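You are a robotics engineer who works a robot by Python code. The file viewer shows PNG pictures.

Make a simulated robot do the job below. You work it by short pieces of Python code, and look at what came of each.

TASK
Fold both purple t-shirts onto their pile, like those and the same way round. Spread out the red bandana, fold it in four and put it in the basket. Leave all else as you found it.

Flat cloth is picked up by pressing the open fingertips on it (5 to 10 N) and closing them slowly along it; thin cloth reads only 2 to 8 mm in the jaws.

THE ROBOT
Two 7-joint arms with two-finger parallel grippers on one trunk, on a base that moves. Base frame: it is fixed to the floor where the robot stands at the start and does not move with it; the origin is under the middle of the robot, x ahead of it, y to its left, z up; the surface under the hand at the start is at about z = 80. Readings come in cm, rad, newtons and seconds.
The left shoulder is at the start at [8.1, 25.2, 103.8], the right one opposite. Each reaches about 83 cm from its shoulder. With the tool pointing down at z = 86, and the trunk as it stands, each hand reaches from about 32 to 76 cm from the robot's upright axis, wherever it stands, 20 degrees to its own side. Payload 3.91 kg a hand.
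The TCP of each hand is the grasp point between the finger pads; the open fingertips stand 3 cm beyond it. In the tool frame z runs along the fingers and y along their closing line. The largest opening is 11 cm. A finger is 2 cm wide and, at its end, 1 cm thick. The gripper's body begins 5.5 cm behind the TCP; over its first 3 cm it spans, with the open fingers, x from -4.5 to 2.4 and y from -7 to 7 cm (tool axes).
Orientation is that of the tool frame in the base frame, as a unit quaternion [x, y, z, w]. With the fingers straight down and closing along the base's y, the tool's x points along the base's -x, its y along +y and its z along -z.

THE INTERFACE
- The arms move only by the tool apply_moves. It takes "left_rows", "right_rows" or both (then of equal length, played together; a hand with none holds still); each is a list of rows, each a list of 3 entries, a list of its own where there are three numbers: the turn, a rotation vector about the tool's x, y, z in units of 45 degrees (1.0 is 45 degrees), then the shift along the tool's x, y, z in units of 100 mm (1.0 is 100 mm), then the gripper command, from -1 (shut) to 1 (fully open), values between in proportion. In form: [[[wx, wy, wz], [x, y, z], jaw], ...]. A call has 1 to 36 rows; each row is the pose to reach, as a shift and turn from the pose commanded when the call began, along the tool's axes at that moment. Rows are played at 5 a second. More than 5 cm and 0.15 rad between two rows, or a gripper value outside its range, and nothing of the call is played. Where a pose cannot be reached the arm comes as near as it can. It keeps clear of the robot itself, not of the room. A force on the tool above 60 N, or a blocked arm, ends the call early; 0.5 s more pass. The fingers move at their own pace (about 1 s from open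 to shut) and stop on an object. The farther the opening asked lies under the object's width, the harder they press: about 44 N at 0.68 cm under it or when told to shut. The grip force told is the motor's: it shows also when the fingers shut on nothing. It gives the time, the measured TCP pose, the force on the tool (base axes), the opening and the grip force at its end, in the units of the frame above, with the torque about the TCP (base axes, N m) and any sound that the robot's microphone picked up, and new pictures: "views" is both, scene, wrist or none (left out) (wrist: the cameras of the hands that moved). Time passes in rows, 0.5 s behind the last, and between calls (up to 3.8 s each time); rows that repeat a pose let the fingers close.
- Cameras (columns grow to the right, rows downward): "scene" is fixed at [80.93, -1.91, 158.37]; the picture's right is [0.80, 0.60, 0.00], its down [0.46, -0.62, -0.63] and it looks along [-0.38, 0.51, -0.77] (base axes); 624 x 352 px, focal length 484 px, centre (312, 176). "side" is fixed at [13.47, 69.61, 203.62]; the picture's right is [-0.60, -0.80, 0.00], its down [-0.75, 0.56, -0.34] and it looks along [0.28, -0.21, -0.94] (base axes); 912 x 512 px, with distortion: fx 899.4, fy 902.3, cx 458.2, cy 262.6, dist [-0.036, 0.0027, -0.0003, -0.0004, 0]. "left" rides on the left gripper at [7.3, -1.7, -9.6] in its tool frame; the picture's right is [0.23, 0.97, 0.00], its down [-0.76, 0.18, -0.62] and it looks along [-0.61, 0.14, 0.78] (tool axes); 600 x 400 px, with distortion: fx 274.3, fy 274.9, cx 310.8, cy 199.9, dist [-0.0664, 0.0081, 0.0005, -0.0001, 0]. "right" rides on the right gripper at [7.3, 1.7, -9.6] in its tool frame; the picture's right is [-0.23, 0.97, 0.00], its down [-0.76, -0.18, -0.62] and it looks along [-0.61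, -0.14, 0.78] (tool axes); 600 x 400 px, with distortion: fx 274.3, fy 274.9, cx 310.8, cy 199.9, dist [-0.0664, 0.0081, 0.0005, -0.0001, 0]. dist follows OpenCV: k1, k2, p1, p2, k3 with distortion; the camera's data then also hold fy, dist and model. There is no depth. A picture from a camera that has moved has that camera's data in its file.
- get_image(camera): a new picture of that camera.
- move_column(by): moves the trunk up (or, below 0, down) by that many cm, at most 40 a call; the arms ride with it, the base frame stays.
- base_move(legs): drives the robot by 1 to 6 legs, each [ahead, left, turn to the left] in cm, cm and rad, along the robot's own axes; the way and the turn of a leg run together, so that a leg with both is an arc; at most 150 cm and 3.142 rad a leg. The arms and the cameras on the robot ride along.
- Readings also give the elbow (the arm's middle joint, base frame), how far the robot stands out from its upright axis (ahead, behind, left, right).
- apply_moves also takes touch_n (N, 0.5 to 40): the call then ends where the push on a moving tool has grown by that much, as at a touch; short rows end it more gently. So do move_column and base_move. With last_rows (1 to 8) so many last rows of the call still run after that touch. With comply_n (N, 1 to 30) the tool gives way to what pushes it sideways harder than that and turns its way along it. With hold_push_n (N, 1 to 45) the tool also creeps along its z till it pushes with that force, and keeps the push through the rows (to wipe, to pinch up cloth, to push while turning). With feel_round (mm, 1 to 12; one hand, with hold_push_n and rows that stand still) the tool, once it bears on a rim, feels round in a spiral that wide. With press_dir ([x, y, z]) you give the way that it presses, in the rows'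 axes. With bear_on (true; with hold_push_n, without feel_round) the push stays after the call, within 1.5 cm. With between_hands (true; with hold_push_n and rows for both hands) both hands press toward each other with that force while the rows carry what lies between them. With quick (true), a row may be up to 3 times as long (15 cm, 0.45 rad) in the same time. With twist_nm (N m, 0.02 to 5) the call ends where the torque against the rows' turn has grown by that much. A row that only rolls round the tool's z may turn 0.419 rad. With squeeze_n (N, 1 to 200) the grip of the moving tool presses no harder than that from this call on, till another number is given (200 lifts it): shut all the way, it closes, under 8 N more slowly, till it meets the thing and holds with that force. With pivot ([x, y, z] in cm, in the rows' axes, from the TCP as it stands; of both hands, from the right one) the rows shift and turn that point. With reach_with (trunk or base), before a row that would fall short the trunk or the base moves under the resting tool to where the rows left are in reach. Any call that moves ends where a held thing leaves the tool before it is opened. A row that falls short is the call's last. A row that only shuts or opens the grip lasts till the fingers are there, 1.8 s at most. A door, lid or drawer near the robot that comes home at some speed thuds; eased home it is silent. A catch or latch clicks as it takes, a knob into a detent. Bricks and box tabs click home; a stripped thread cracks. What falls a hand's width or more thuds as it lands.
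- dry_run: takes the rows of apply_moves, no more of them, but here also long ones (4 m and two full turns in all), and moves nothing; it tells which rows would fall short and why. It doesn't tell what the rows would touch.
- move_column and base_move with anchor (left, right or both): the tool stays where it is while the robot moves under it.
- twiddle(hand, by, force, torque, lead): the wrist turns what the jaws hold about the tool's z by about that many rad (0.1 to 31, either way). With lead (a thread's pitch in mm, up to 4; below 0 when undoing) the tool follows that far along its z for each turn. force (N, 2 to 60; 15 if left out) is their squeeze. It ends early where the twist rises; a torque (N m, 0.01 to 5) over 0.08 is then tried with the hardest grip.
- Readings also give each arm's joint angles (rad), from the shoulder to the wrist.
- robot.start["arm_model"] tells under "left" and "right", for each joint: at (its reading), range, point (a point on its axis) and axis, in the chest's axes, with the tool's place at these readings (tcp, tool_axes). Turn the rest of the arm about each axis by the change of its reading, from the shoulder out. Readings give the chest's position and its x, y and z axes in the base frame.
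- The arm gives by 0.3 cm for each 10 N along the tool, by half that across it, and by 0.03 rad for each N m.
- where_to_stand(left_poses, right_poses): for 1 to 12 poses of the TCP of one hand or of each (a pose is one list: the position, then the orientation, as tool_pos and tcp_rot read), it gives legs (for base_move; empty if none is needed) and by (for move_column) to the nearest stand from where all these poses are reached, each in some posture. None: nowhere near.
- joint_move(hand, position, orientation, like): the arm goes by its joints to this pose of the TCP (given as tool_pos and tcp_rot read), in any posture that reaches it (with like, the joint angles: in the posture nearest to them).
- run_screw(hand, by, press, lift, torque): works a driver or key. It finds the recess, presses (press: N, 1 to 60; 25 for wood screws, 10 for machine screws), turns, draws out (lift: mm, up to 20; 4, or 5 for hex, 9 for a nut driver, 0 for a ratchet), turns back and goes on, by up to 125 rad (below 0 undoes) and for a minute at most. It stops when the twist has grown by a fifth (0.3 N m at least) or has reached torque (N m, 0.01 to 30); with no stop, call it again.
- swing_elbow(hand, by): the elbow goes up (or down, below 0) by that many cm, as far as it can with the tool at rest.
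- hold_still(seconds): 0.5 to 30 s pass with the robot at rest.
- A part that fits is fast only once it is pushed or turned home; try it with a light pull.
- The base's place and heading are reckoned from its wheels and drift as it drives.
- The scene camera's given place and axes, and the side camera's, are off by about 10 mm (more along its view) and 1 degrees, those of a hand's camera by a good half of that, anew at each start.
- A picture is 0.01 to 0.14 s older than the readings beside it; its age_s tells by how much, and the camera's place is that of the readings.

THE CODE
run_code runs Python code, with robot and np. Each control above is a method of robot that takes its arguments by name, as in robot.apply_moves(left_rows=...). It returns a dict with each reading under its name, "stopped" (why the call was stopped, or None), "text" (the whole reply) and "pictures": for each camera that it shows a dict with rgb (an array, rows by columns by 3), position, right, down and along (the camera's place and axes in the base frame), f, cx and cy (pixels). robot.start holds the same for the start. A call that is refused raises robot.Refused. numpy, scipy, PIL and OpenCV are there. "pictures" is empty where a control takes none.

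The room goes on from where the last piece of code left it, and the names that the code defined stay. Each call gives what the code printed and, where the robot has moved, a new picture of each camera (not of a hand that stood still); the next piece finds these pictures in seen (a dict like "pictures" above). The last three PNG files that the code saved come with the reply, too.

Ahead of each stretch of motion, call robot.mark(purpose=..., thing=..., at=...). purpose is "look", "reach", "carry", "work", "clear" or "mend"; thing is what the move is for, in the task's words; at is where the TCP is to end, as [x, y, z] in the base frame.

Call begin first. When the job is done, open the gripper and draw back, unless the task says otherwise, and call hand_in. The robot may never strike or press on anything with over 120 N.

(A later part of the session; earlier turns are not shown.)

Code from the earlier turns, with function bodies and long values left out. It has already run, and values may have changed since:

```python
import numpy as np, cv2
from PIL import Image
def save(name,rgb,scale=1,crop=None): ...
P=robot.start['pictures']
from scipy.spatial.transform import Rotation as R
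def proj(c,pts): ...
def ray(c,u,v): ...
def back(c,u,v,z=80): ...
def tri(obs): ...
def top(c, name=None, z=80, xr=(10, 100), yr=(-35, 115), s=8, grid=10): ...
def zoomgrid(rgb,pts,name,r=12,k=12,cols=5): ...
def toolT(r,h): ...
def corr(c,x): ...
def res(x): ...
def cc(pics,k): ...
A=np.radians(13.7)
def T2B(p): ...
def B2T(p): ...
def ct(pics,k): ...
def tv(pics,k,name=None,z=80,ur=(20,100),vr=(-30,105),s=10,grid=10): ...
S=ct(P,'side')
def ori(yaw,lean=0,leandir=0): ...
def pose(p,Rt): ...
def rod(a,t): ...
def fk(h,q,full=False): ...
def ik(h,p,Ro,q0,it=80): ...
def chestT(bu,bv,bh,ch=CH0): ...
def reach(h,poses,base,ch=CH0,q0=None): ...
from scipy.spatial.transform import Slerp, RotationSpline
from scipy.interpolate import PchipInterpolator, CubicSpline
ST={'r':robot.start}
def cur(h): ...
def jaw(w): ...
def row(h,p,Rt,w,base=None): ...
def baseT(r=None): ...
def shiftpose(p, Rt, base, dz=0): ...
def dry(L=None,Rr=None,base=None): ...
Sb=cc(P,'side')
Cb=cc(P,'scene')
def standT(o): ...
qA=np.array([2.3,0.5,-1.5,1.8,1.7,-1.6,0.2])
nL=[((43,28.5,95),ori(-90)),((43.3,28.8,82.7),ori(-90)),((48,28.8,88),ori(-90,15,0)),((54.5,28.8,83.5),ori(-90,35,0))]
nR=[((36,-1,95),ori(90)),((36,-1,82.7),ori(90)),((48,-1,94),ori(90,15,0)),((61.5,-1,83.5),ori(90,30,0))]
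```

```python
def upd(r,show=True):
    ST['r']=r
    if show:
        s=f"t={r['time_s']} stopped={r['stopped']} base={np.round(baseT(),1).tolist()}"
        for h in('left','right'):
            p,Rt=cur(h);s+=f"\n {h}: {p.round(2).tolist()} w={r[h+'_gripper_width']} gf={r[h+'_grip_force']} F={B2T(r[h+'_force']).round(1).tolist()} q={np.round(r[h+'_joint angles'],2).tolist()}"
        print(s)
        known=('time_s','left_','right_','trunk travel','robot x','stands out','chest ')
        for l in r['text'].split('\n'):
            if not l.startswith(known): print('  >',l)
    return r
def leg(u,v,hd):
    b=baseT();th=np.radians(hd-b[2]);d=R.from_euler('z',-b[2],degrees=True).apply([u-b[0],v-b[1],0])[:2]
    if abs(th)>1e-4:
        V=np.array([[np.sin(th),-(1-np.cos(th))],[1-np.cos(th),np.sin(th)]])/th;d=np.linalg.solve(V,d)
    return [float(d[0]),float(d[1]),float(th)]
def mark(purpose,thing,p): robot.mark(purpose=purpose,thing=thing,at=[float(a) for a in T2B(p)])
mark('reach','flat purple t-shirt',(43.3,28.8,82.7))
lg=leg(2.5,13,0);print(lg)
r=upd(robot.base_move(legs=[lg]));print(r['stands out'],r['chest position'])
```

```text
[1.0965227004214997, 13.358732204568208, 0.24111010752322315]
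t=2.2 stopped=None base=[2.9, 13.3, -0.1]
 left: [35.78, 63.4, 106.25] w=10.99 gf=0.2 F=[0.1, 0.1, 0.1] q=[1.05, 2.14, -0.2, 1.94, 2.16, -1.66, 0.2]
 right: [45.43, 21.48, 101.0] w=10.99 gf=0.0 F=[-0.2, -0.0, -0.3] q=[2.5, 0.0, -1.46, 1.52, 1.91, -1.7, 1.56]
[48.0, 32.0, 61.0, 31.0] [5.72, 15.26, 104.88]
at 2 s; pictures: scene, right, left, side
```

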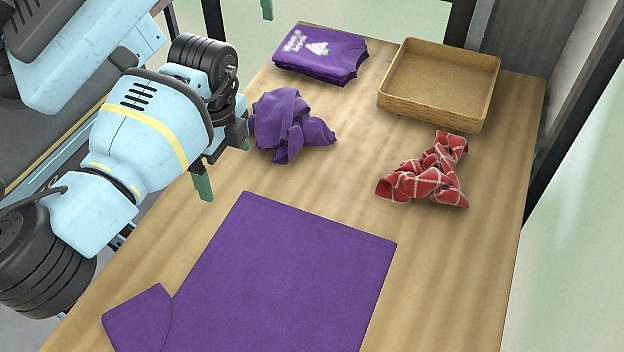

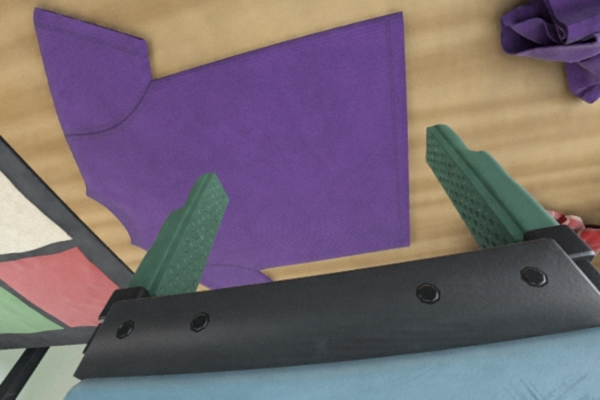

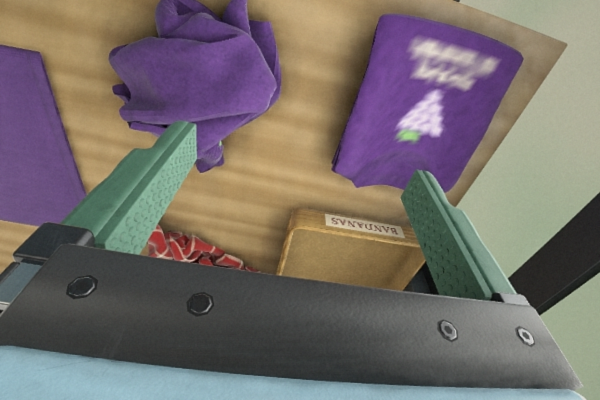

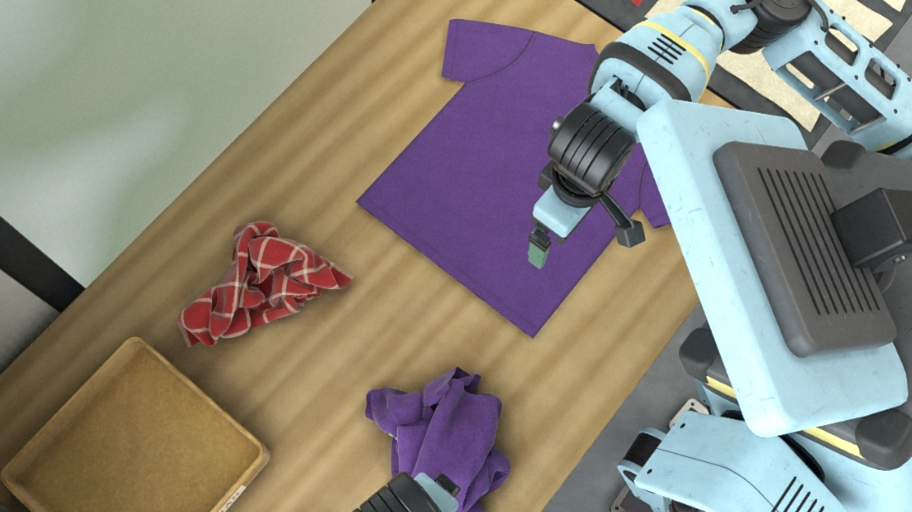

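```python
P1=dict(seen)
tv(P1,'right','a.png',z=79.9,ur=(25,90),vr=(-25,65),s=14,grid=5)
tv(P1,'left','b.png',z=82.7,ur=(20,65),vr=(55,100),s=20,grid=5)
save('c.png',P1['left']['rgb'],4,(310,0,600,220))
Rc=ct(P1,'right');print([back(Rc,u,v,79.9).round(1).tolist() for u,v in [(402,12),(410,245),(151,80),(35,8),(145,41),(86,195),(132,243)]])
print(back(S,533,338,79.9))
```

```text
[[41.6, 30.8, 79.9], [74.6, 31.0, 79.9], [41.5, 4.4, 79.9], [32.3, -3.1, 79.9], [38.0, 5.9, 79.9], [53.0, -14.3, 79.9], [63.5, -13.9, 79.9]]
[41.30292052 30.28701346 79.9       ]
at 2 s; pictures: a.png, b.png, c.png
```

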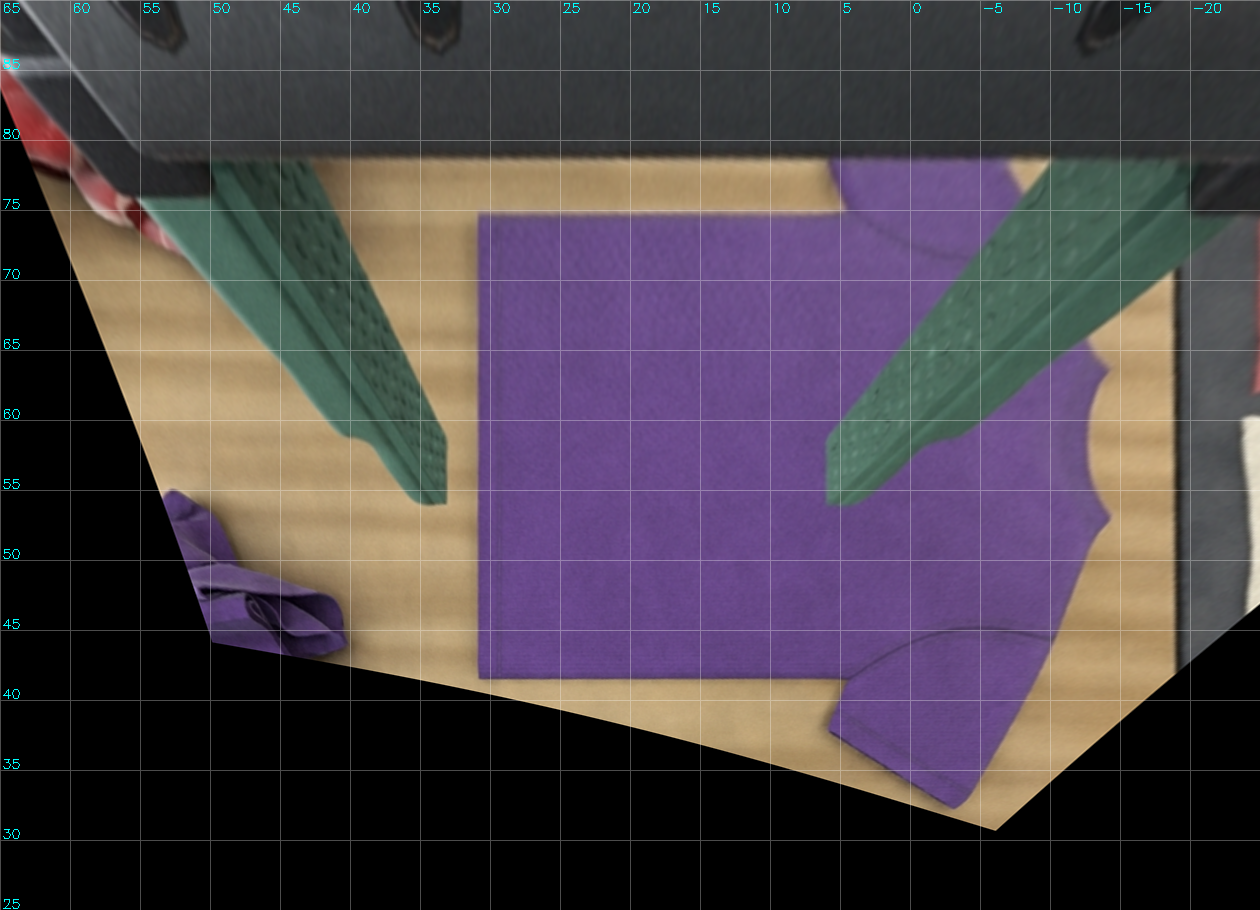

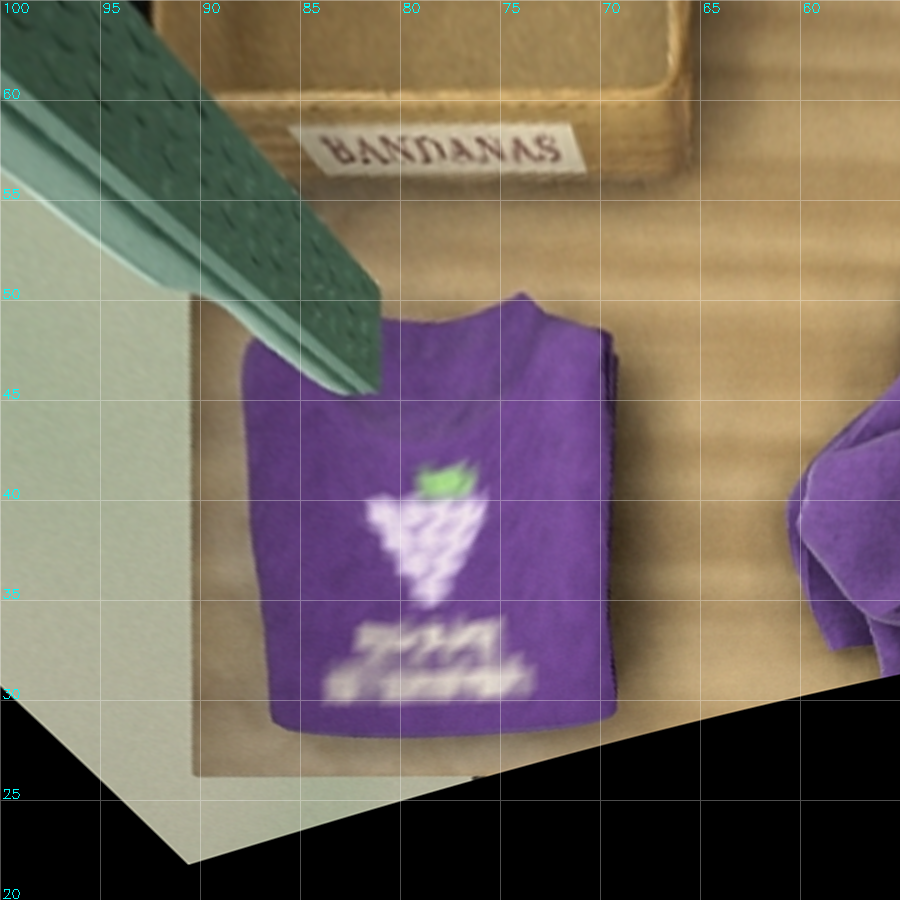

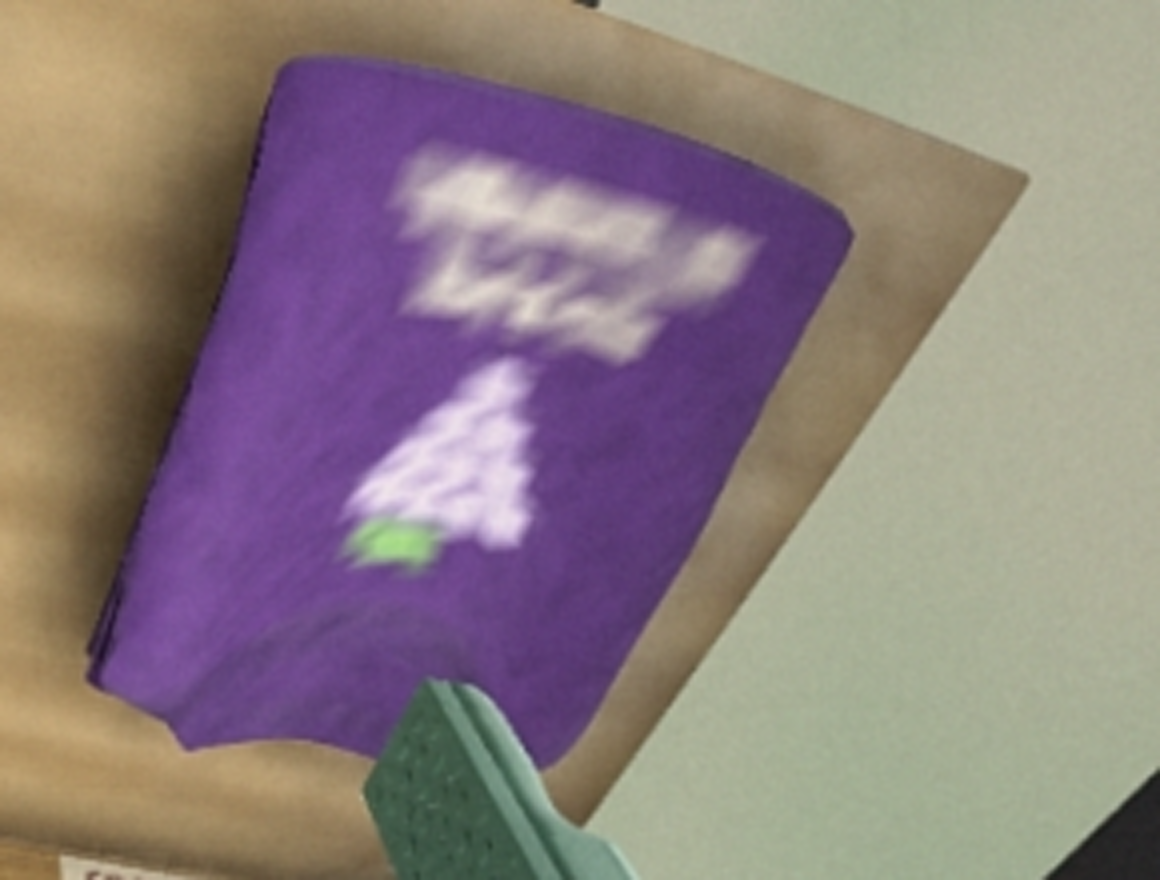

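```python
WJ={'left':11.0,'right':11.0}   # last commanded opening
def plan(L=None,Rr=None,v=18,w=.6,nmin=3,ease=True,tk=None):
    W={h:[(*cur(h),WJ[h])]+[(np.array(a[0],float),a[1],a[2]) for a in f] for h,f in(('left',L),('right',Rr)) if f}
    n=len(next(iter(W.values())))
    seg=np.zeros(n-1)
    for f in W.values():
        assert len(f)==n
        for i in range(n-1):
            seg[i]=max(seg[i],np.linalg.norm(f[i+1][0]-f[i][0])/v,(f[i][1].inv()*f[i+1][1]).magnitude()/w,abs(f[i+1][2]-f[i][2])/25,1e-3)
    t=np.r_[0,np.cumsum(seg)] if tk is None else np.array(tk,float)
    N=max(nmin,int(np.ceil(t[-1]*5))+(1 if ease else 0))
    while True:
        s=np.arange(1,N+1)/N
        if ease:
            a=min(.5,2/N); vm=1/(1-a)
            s=np.where(s<a,.5*vm*s*s/a,np.where(s>1-a,1-.5*vm*(1-s)**2/a,vm*(s-a/2)))
        tt=np.clip(s*t[-1],0,t[-1]);out={};ok=True
        for h,f in W.items():
            ps=PchipInterpolator(t,np.array([a[0] for a in f]))(tt)
            Rs=Slerp(t,R.concatenate([a[1] for a in f]))(tt)
            ws=np.interp(tt,t,[a[2] for a in f])
            out[h]=[(ps[i],Rs[i],ws[i]) for i in range(N)]
            q=[f[0]]+out[h]
            ok&=all(np.linalg.norm(q[i+1][0]-q[i][0])<4.85 and (q[i][1].inv()*q[i+1][1]).magnitude()<.145 for i in range(N))
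        if ok: return out
        N+=1
def torows(pl): return {h+'_rows':[row(h,*a) for a in f] for h,f in pl.items()}
def play(pl,check=True,show=True,**kw):
    N=len(next(iter(pl.values())))
    if check:
        idx=sorted(set(np.linspace(0,N-1,min(N,36)).round().astype(int)))
        d=robot.dry_run(**torows({h:[f[i] for i in idx] for h,f in pl.items()}))
        if 'every row is in reach' not in d['text']:
            print('DRY:',d['text']); raise RuntimeError('not in reach')
    for k in range(0,N,36):
        part={h:f[k:k+36] for h,f in pl.items()}
        r=robot.apply_moves(**torows(part),**kw)
        for h,f in part.items(): WJ[h]=f[-1][2]
        upd(r,show and (k+36>=N or r['stopped']))
        if r['stopped']: break
    return r
def go(L=None,Rr=None,v=18,w=.6,nmin=3,hold=0,check=True,show=True,**kw):
    pl=plan(L,Rr,v,w,nmin)
    for f in pl.values(): f+= [f[-1]]*hold
    return play(pl,check,show,**kw)
mark('reach','near sleeve of the flat purple t-shirt',(36.2,-.8,88))
go(Rr=[((41,6,96),ori(55),5),((36.2,-.8,88),ori(90),3.2)],w=.7)
mark('reach','near hem corner of the flat purple t-shirt',(43.6,29.2,93))
ps=pose((43.6,29.2,93),ori(-90))
r=upd(robot.joint_move(hand='left',position=ps[:3],orientation=ps[3:],like=[2.3,0.74,-1.45,2.18,1.8,-1.68,-0.1]))
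```

```text
t=5.1 stopped=None base=[2.9, 13.3, -0.1]
 left: [35.79, 63.41, 106.26] w=10.99 gf=0.1 F=[0.2, -0.3, 0.1] q=[1.05, 2.14, -0.2, 1.94, 2.16, -1.66, 0.2]
 right: [36.16, -0.77, 88.02] w=3.3 gf=0.1 F=[0.0, 0.0, 0.1] q=[2.13, 0.72, -1.41, 2.44, 1.66, -1.68, 0.16]
  > right joints allow a turn about the tool's z of: [2.793, -3.142]
t=8.8 stopped=None base=[2.9, 13.3, -0.1]
 left: [43.59, 29.24, 93.02] w=10.99 gf=0.0 F=[0.0, 0.2, 0.0] q=[2.26, 0.74, -1.41, 2.17, 1.77, -1.72, -0.12]
 right: [36.16, -0.75, 88.02] w=3.3 gf=0.0 F=[0.0, 0.0, -0.3] q=[2.13, 0.72, -1.41, 2.44, 1.66, -1.68, 0.16]
at 9 s; pictures: scene, right, left, side
```

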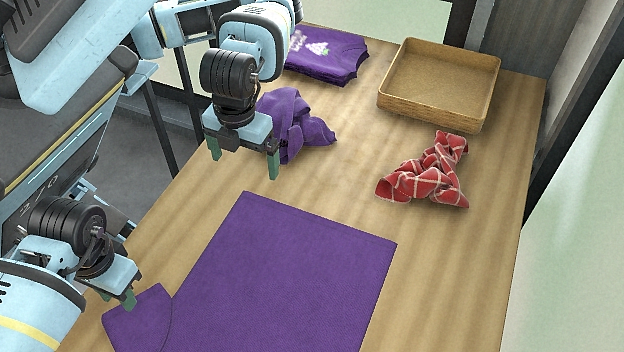

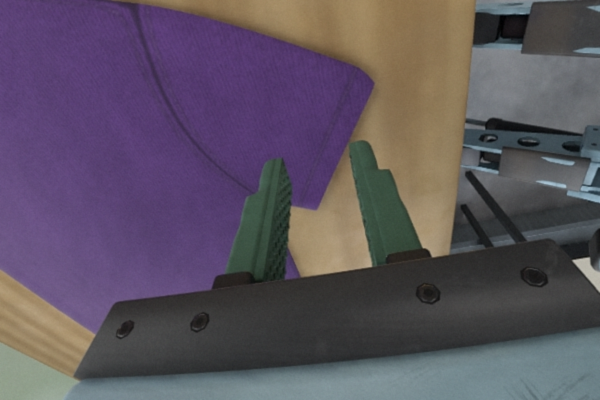

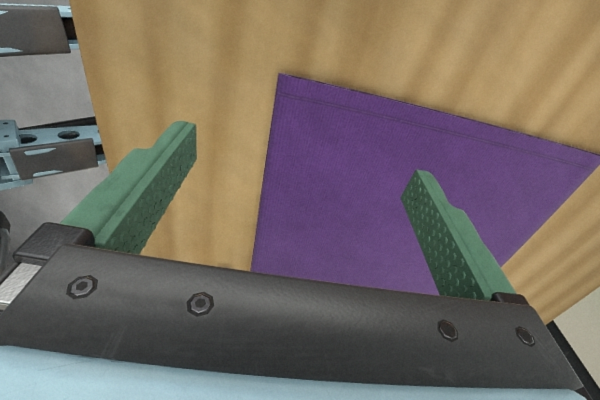

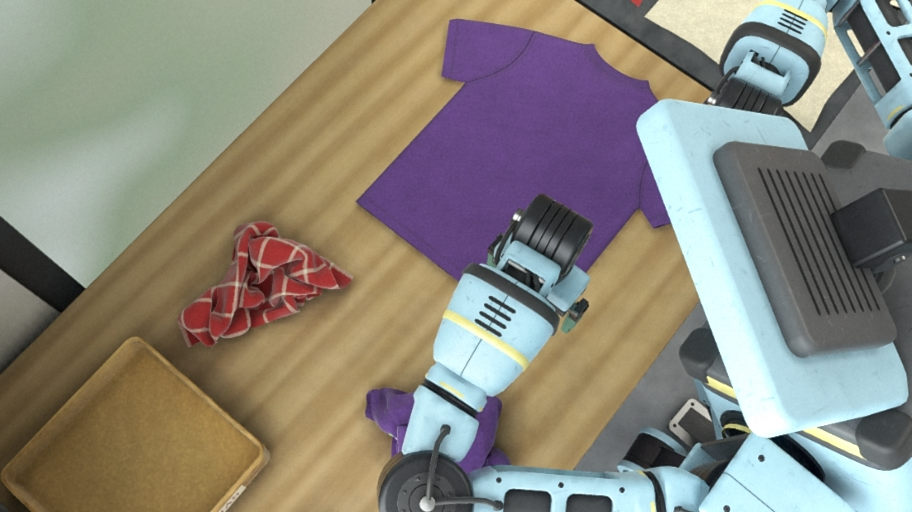

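```python
P2=dict(seen)
Lc=ct(P2,'left');Rc=ct(P2,'right')
for z in (79.6,79.9,80.2):
    print(z,'L',[back(Lc,u,v,z).round(2).tolist()[:2] for u,v in [(279,73),(251.5,270),(599,155)]],'R',[back(Rc,u,v,z).round(2).tolist()[:2] for u,v in [(374,82),(317,210)]])
Rc1=ct(P1,'right')
print(tri([(Rc,317,210),(Rc1,145,41)]),tri([(Lc,279,73),(Rc1,402,12)]))
a=tv(P2,'left',z=79.9,ur=(30,55),vr=(15,40),s=24,grid=5);b=tv(P2,'right',z=79.9,ur=(28,53),vr=(-15,10),s=24,grid=5)
Image.fromarray(np.hstack([a,b])).save('a.png')
```

```text
79.6 L [[41.06, 30.58], [41.19, 5.42], [72.72, 30.77]] R [[32.1, -2.51], [37.82, 6.87]]
79.9 L [[41.08, 30.66], [41.2, 5.84], [72.31, 30.85]] R [[32.15, -2.6], [37.77, 6.62]]
80.2 L [[41.1, 30.74], [41.21, 6.26], [71.9, 30.93]] R [[32.19, -2.7], [37.71, 6.36]]
(array([37.82745018,  6.17188415, 80.41583133]), [np.float64(0.14986774493310406), np.float64(0.14986774493310218)]) (array([41.33393801, 30.74990034, 80.51699813]), [np.float64(0.23267838949761493), np.float64(0.2326783894976087)])
at 9 s; pictures: a.png
```

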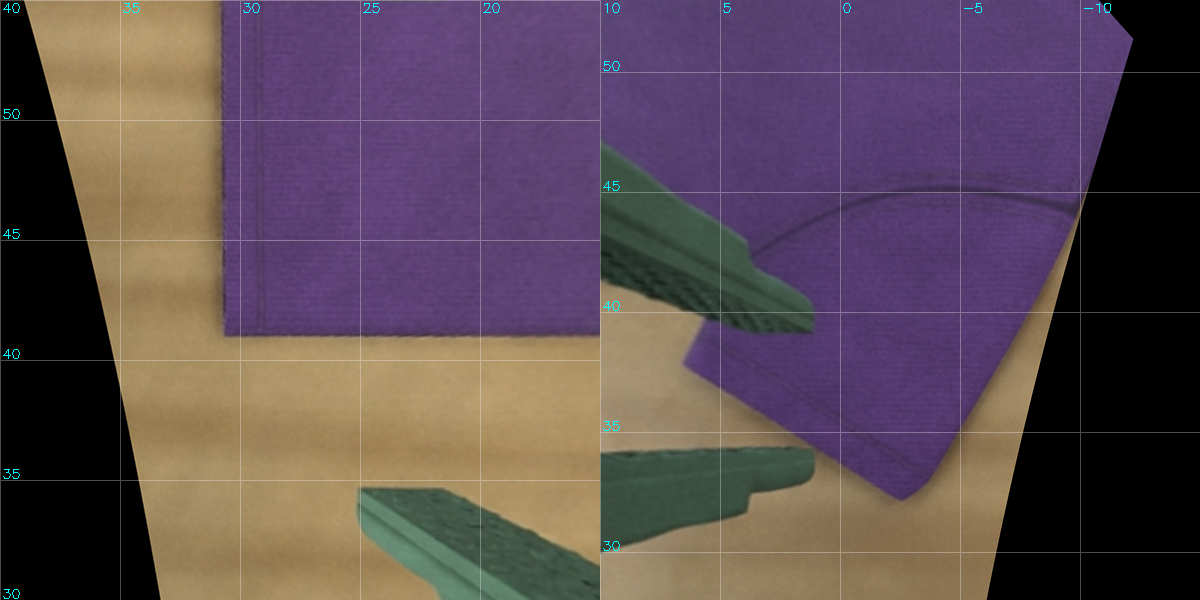

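```python
def closing(h,w0,shift=(0,0,0),n=7,pre=0,post=2):
    p,Rt=cur(h);f=[(p,Rt,w0)]*pre
    for i in range(1,n+1): f.append((p+np.array(shift,float)*i/n,Rt,w0*(1-i/n)))
    return f+[f[-1]]*post
def press(hs,N=7,n=6,show=True):
    return play({h:[(*cur(h),WJ[h])]*n for h in hs},check=False,show=show,hold_push_n=N)
go(L=[((43.1,29.0,87),ori(-90),2.8),((43.1,29.0,84.0),ori(-90),2.8)],Rr=[((35.9,-.8,85.5),ori(90),3.2),((35.9,-.8,84.0),ori(90),3.2)],v=12,hold=1)
r=press(['left','right'],7,7)
```

```text
t=10.2 stopped=None base=[2.9, 13.3, -0.1]
 left: [43.08, 28.97, 83.94] w=2.81 gf=0.0 F=[-0.2, -0.3, 0.2] q=[2.08, 0.75, -1.52, 2.23, 1.53, -1.6, -0.1]
 right: [35.92, -0.9, 83.99] w=3.3 gf=0.0 F=[-0.1, -0.1, 0.1] q=[2.04, 0.73, -1.48, 2.46, 1.52, -1.64, 0.15]
  > left joints allow a turn about the tool's z of: [2.793, -2.967]
  > right joints allow a turn about the tool's z of: [2.793, -3.142]
t=12.0 stopped=None base=[2.9, 13.3, -0.1]
 left: [43.05, 28.97, 82.82] w=2.81 gf=0.2 F=[-0.1, 0.5, 7.6] q=[2.06, 0.75, -1.53, 2.23, 1.49, -1.59, -0.1]
 right: [35.96, -0.86, 83.21] w=3.2 gf=0.0 F=[-0.3, -0.9, 6.2] q=[2.02, 0.73, -1.5, 2.45, 1.5, -1.64, 0.15]
  > left joints allow a turn about the tool's z of: [2.793, -3.142]
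  > right joints allow a turn about the tool's z of: [2.793, -3.142]
at 12 s; pictures: scene, right, left, side
```

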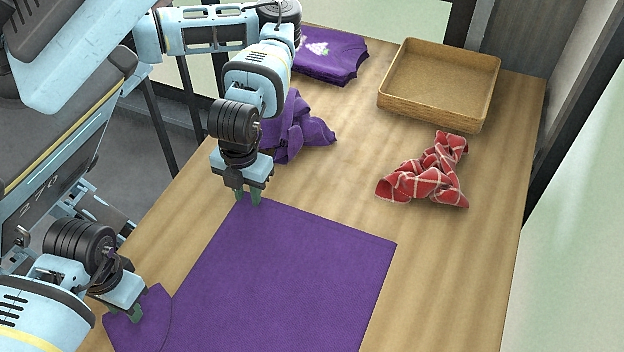

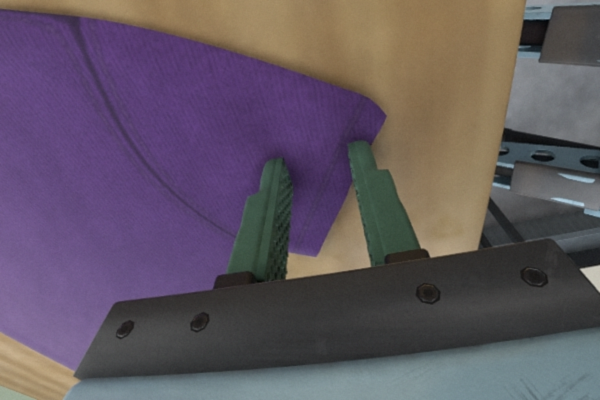

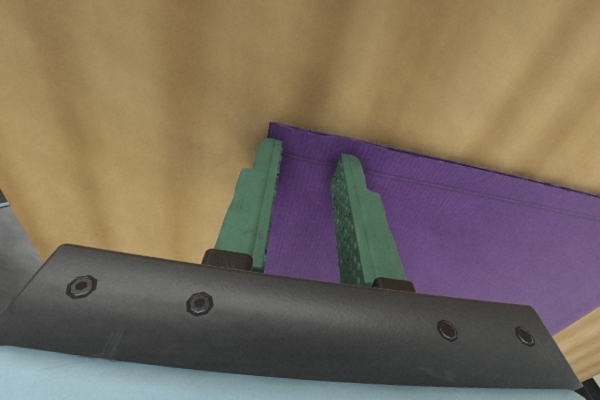

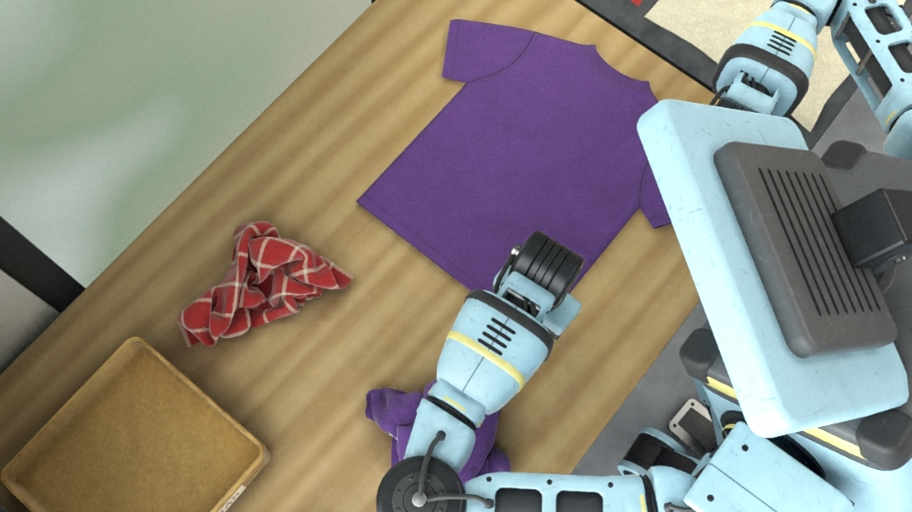

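```python
r=play({'left':closing('left',2.8,(.8,0,0)),'right':closing('right',3.2,(.8,0,0))},check=False,hold_push_n=7)
```

```text
t=14.0 stopped=None base=[2.9, 13.3, -0.1]
 left: [43.78, 28.95, 82.82] w=0.33 gf=44.0 F=[-1.5, -0.8, 6.8] q=[2.06, 0.74, -1.53, 2.2, 1.5, -1.59, -0.12]
 right: [36.62, -0.86, 83.22] w=0.46 gf=10.6 F=[-2.4, 0.5, 8.6] q=[2.02, 0.73, -1.5, 2.43, 1.5, -1.63, 0.12]
  > left joints allow a turn about the tool's z of: [2.793, -3.142]
  > right joints allow a turn about the tool's z of: [2.793, -3.142]
at 14 s; pictures: scene, right, left, side
```

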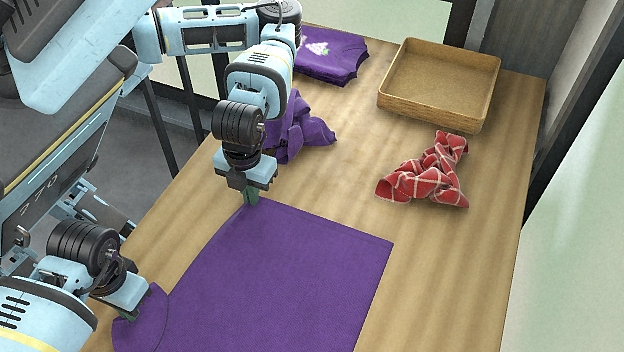

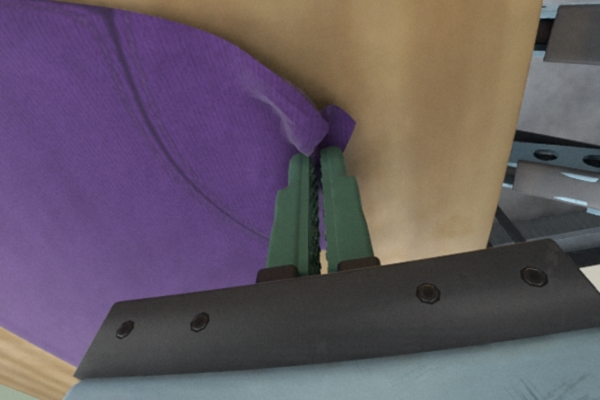

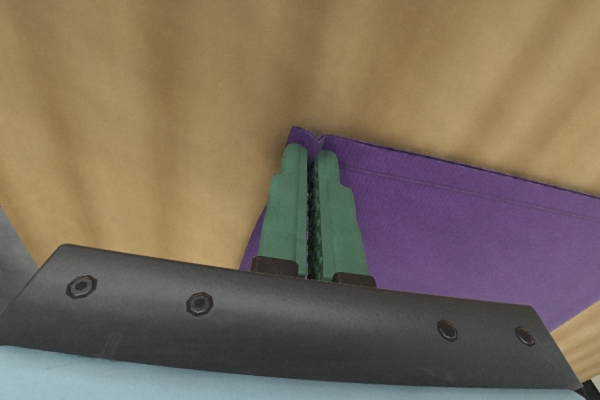

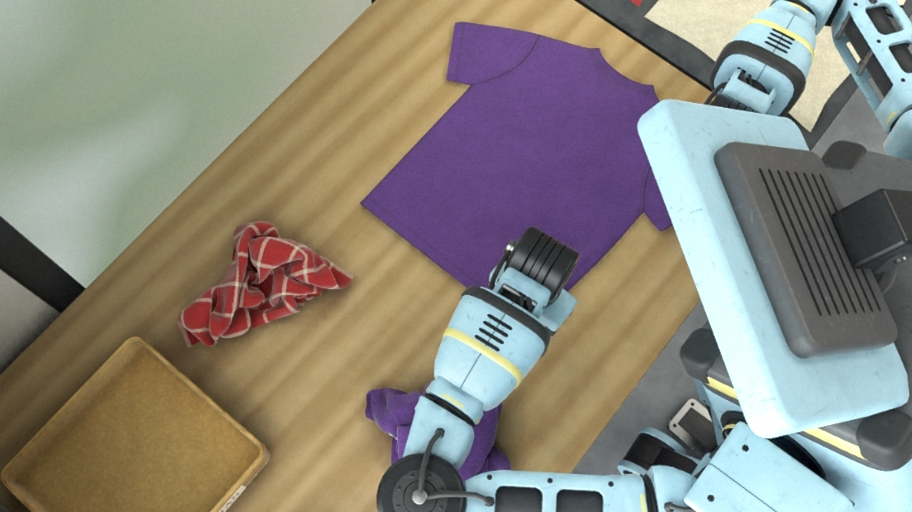

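```python
def tcp_from_tip(tip,Rt): return np.array(tip,float)-3*Rt.apply([0,0,1])
def tipof(h):
    p,Rt=cur(h);return p+3*Rt.apply([0,0,1])
def arc(h,end,yaw,lean,height,n=6,w=0,yaw1=None):
    """fingertip goes from where it is to 'end' over an arch; wrist leans into the travel"""
    a=tipof(h);e=np.array(end,float);d=e-a;dirn=np.degrees(np.arctan2(d[1],d[0]));out=[]
    for i in range(1,n+1):
        s=i/n;th=np.pi*s;k=(1-np.cos(th))/2
        tip=a+d*k;tip[2]+=height*np.sin(th)
        Rt=ori(yaw if yaw1 is None else yaw+(yaw1-yaw)*s,lean*min(1,s*1.15),dirn);out.append((tcp_from_tip(tip,Rt),Rt,w))
    return out
Sn=ct(seen,'side');print([back(Sn,u,v,80.1).round(1).tolist() for u,v in [(360,203),(598,47.5),(653,84.5),(470,85.5)]])
mark('work','near side of the flat purple t-shirt',(54.5,29,84))
r=go(L=arc('left',(53.0,29.1,81.7),-90,30,4.2),Rr=arc('right',(60.0,-.9,81.9),90,25,9.5),v=13,hold=1)
```

```text
[[73.8, 30.3, 80.1], [62.5, -14.3, 80.1], [51.8, -14.4, 80.1], [73.9, 4.3, 80.1]]
t=17.7 stopped=None base=[2.9, 13.3, -0.1]
 left: [54.6, 29.19, 84.02] w=0.33 gf=44.1 F=[-0.4, -0.3, -0.1] q=[2.13, 0.45, -1.63, 1.32, 1.98, -1.83, -0.67]
 right: [61.35, -0.99, 84.31] w=0.4 gf=7.4 F=[0.3, 0.2, 0.0] q=[2.16, 0.28, -1.65, 0.97, 1.89, -1.84, -0.85]
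  > left joints allow a turn about the tool's z of: [2.269, -4.014]
  > right joints allow a turn about the tool's z of: [4.014, -2.094]
at 18 s; pictures: scene, right, left, side
```

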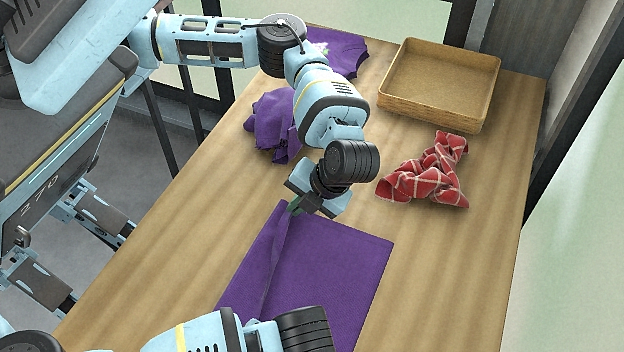

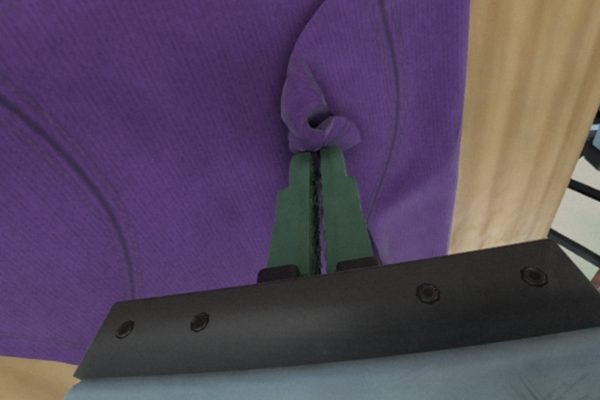

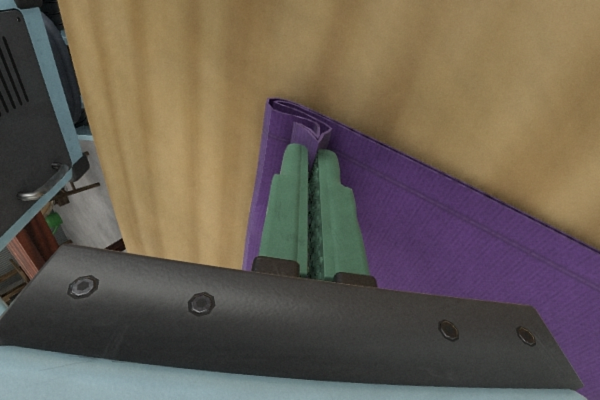

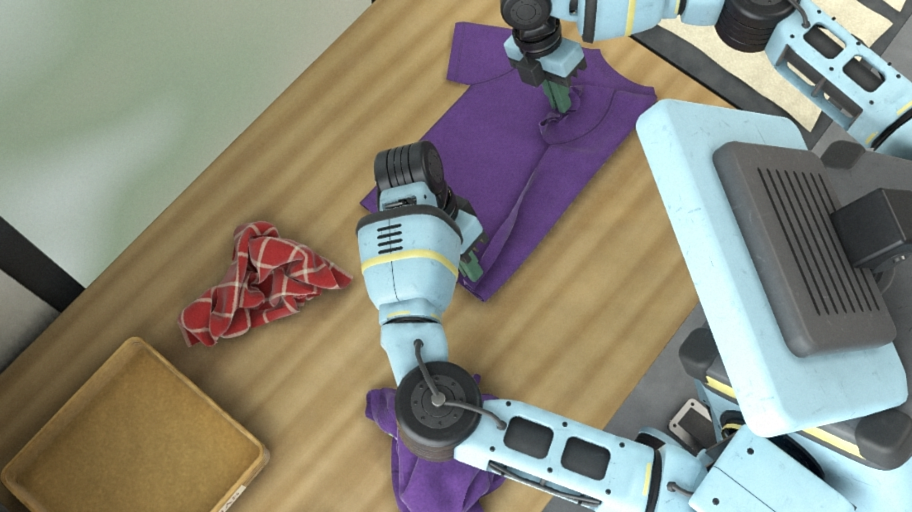

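```python
tv(seen,'side','a.png',z=80.5,ur=(35,90),vr=(-22,40),s=18,grid=5)
a=tv(seen,'left',z=80.5,ur=(40,65),vr=(15,40),s=24,grid=5);b=tv(seen,'right',z=80.5,ur=(43,68),vr=(-15,10),s=24,grid=5)
Image.fromarray(np.hstack([a,b])).save('b.png')
```

```text
at 18 s; pictures: a.png, b.png
```

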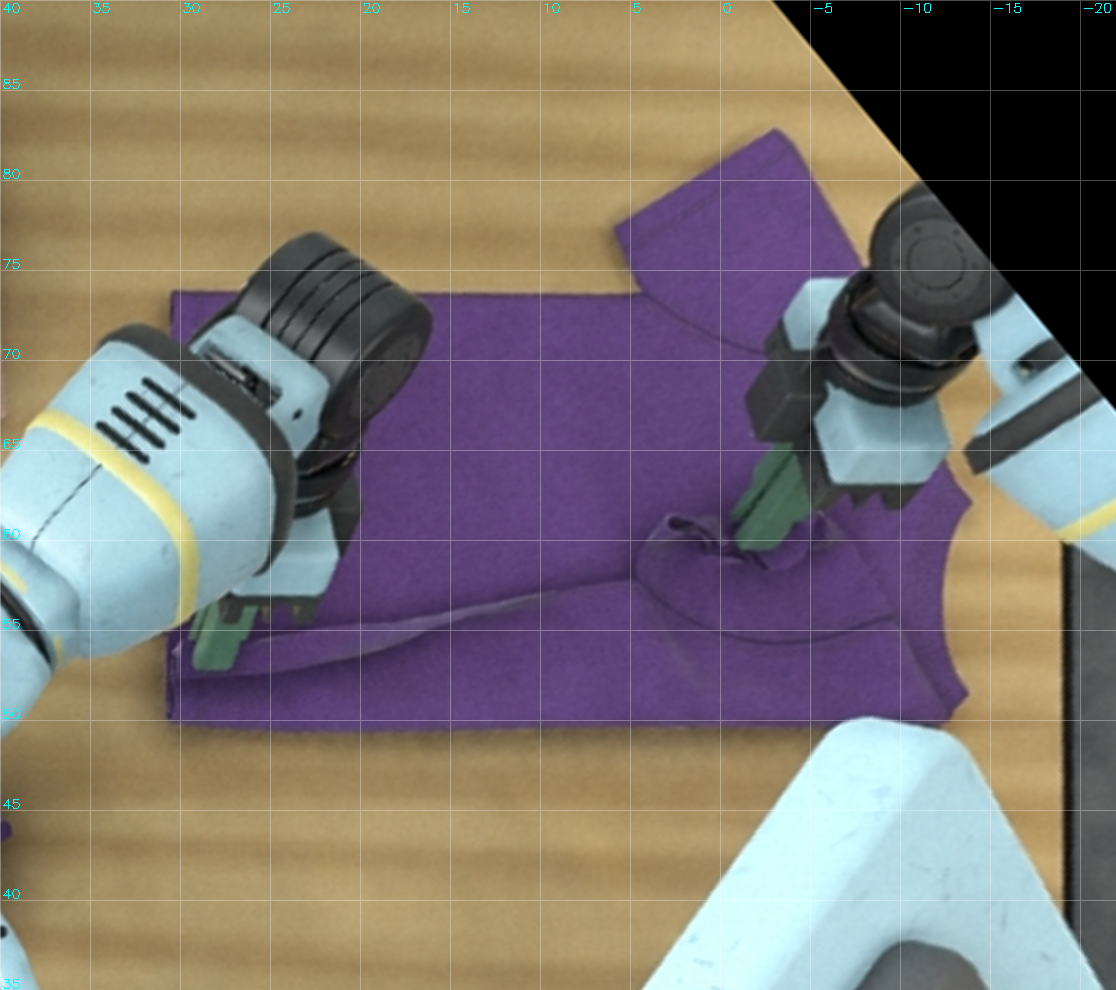

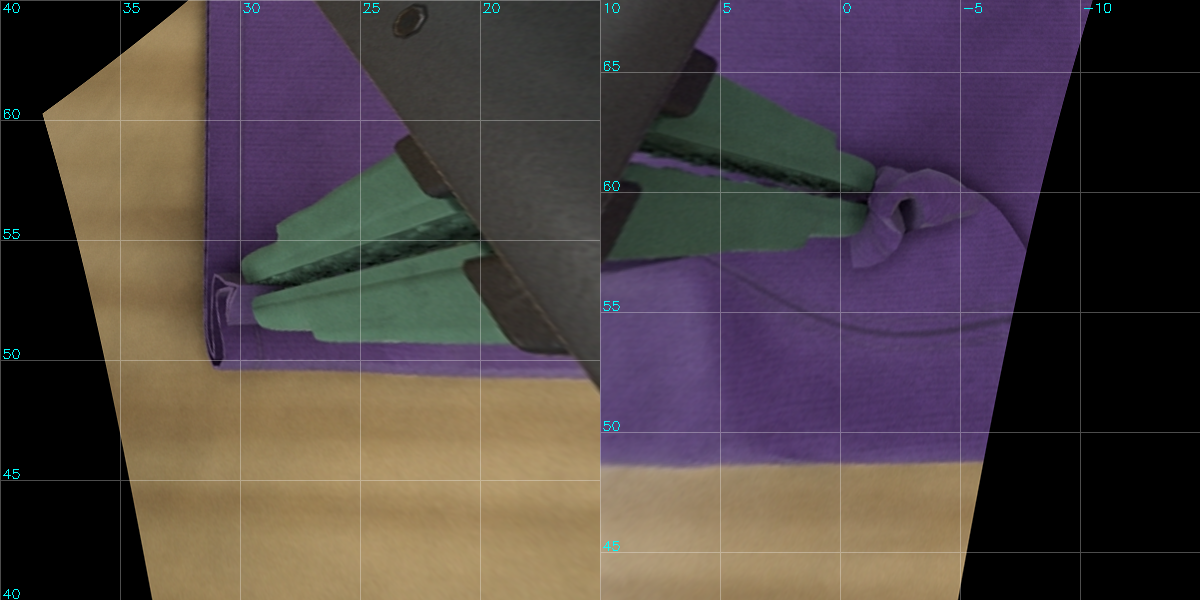

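```python
def rel(h,d,w,Rt=None):
    p,Rc_=cur(h);return (p+np.array(d,float),Rc_ if Rt is None else Rt,w)
go(L=[rel('left',(-2.0,0,.3),0)],Rr=[rel('right',(-1.9,0,.3),0)],v=6,hold=1,show=False)
Lc=ct(robot.get_image(camera='side')['pictures'],'side')
mark('clear','flat purple t-shirt',(60,29,92))
go(L=[rel('left',(0,0,0),2.0),rel('left',(3.5,0,.2),2.4),rel('left',(7,0,7),2.8,ori(-90,10,0))],Rr=[rel('right',(0,0,0),2.0),rel('right',(3.5,0,.4),2.4),rel('right',(5,0,7),3.2,ori(90))],v=8) if False else None
pl={}
for h,yaw in(('left',-90),('right',90)):
    p,Rt=cur(h);pl[h]=[(p,Rt,1.2),(p,Rt,2.2),(p,Rt,2.2)]
    S_=Slerp([0,1],R.concatenate([Rt,ori(yaw,5,0)]))
    for d,s in[((.7,0,0),0),((1.8,0,0),.05),((3,0,.3),.15),((4,0,1.5),.3),((4.7,0,3.5),.55),((5,0,6),.8),((5,0,7.5),1)]: pl[h].append((p+np.array(d),S_(s),2.2+s*.8))
r=play(pl)
tv(seen,'side','a.png',z=80.5,ur=(35,90),vr=(-22,40),s=18,grid=5) if False else None
```

```text
t=31.0 stopped=None base=[2.9, 13.3, -0.1]
 left: [57.6, 29.2, 91.92] w=2.84 gf=0.0 F=[-0.1, 0.0, -0.1] q=[2.31, 0.55, -1.57, 1.56, 1.76, -1.69, -0.55]
 right: [64.47, -1.02, 92.17] w=2.87 gf=0.0 F=[0.1, -0.0, 0.1] q=[2.3, 0.37, -1.6, 1.17, 1.75, -1.71, -0.76]
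  > left joints allow a turn about the tool's z of: [2.443, -3.665]
  > right joints allow a turn about the tool's z of: [3.84, -2.094]
at 31 s; pictures: scene, right, left, side
```

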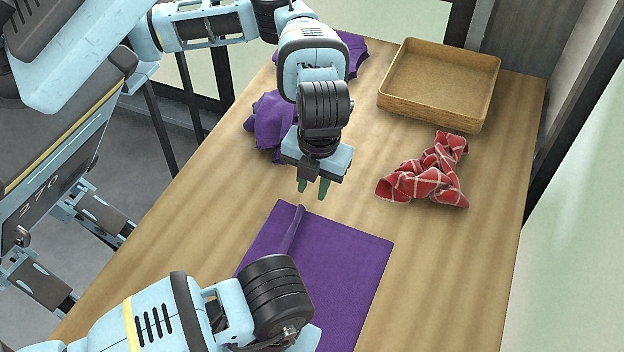

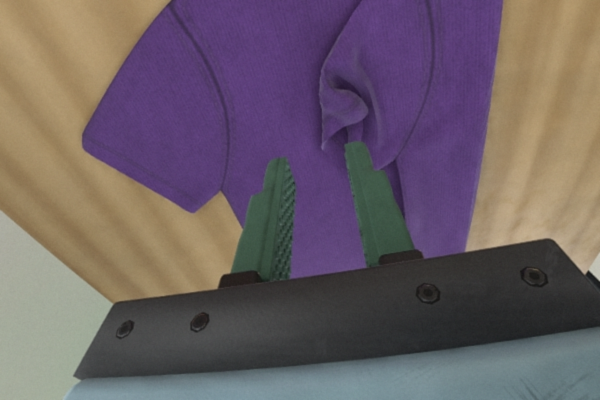

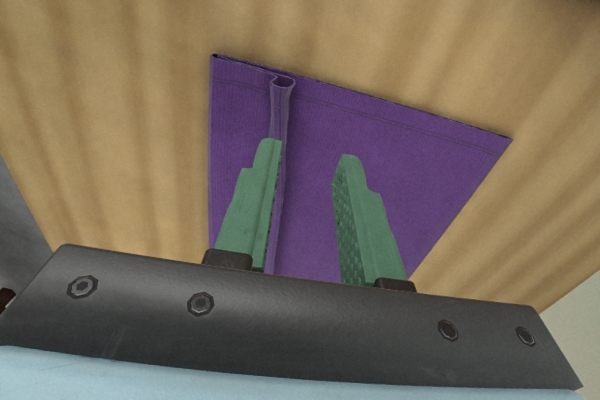

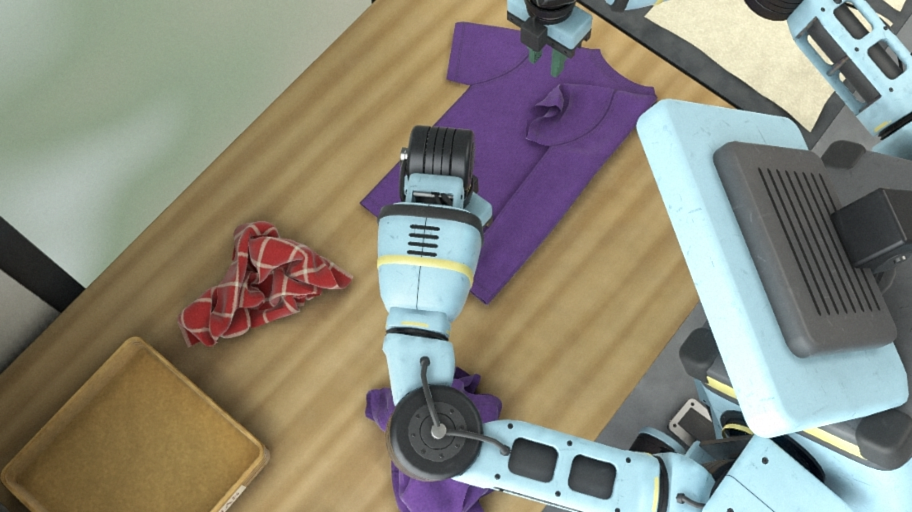

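```python
P3=dict(seen)
save('a.png',P3['left']['rgb'],6,(190,40,370,200))
save('b.png',P3['right']['rgb'],5,(280,0,510,210))
a=tv(P3,'side',z=80.5,ur=(42,88),vr=(-20,35),s=20,grid=5);Image.fromarray(a).save('c.png')
```

```text
at 31 s; pictures: a.png, b.png, c.png
```

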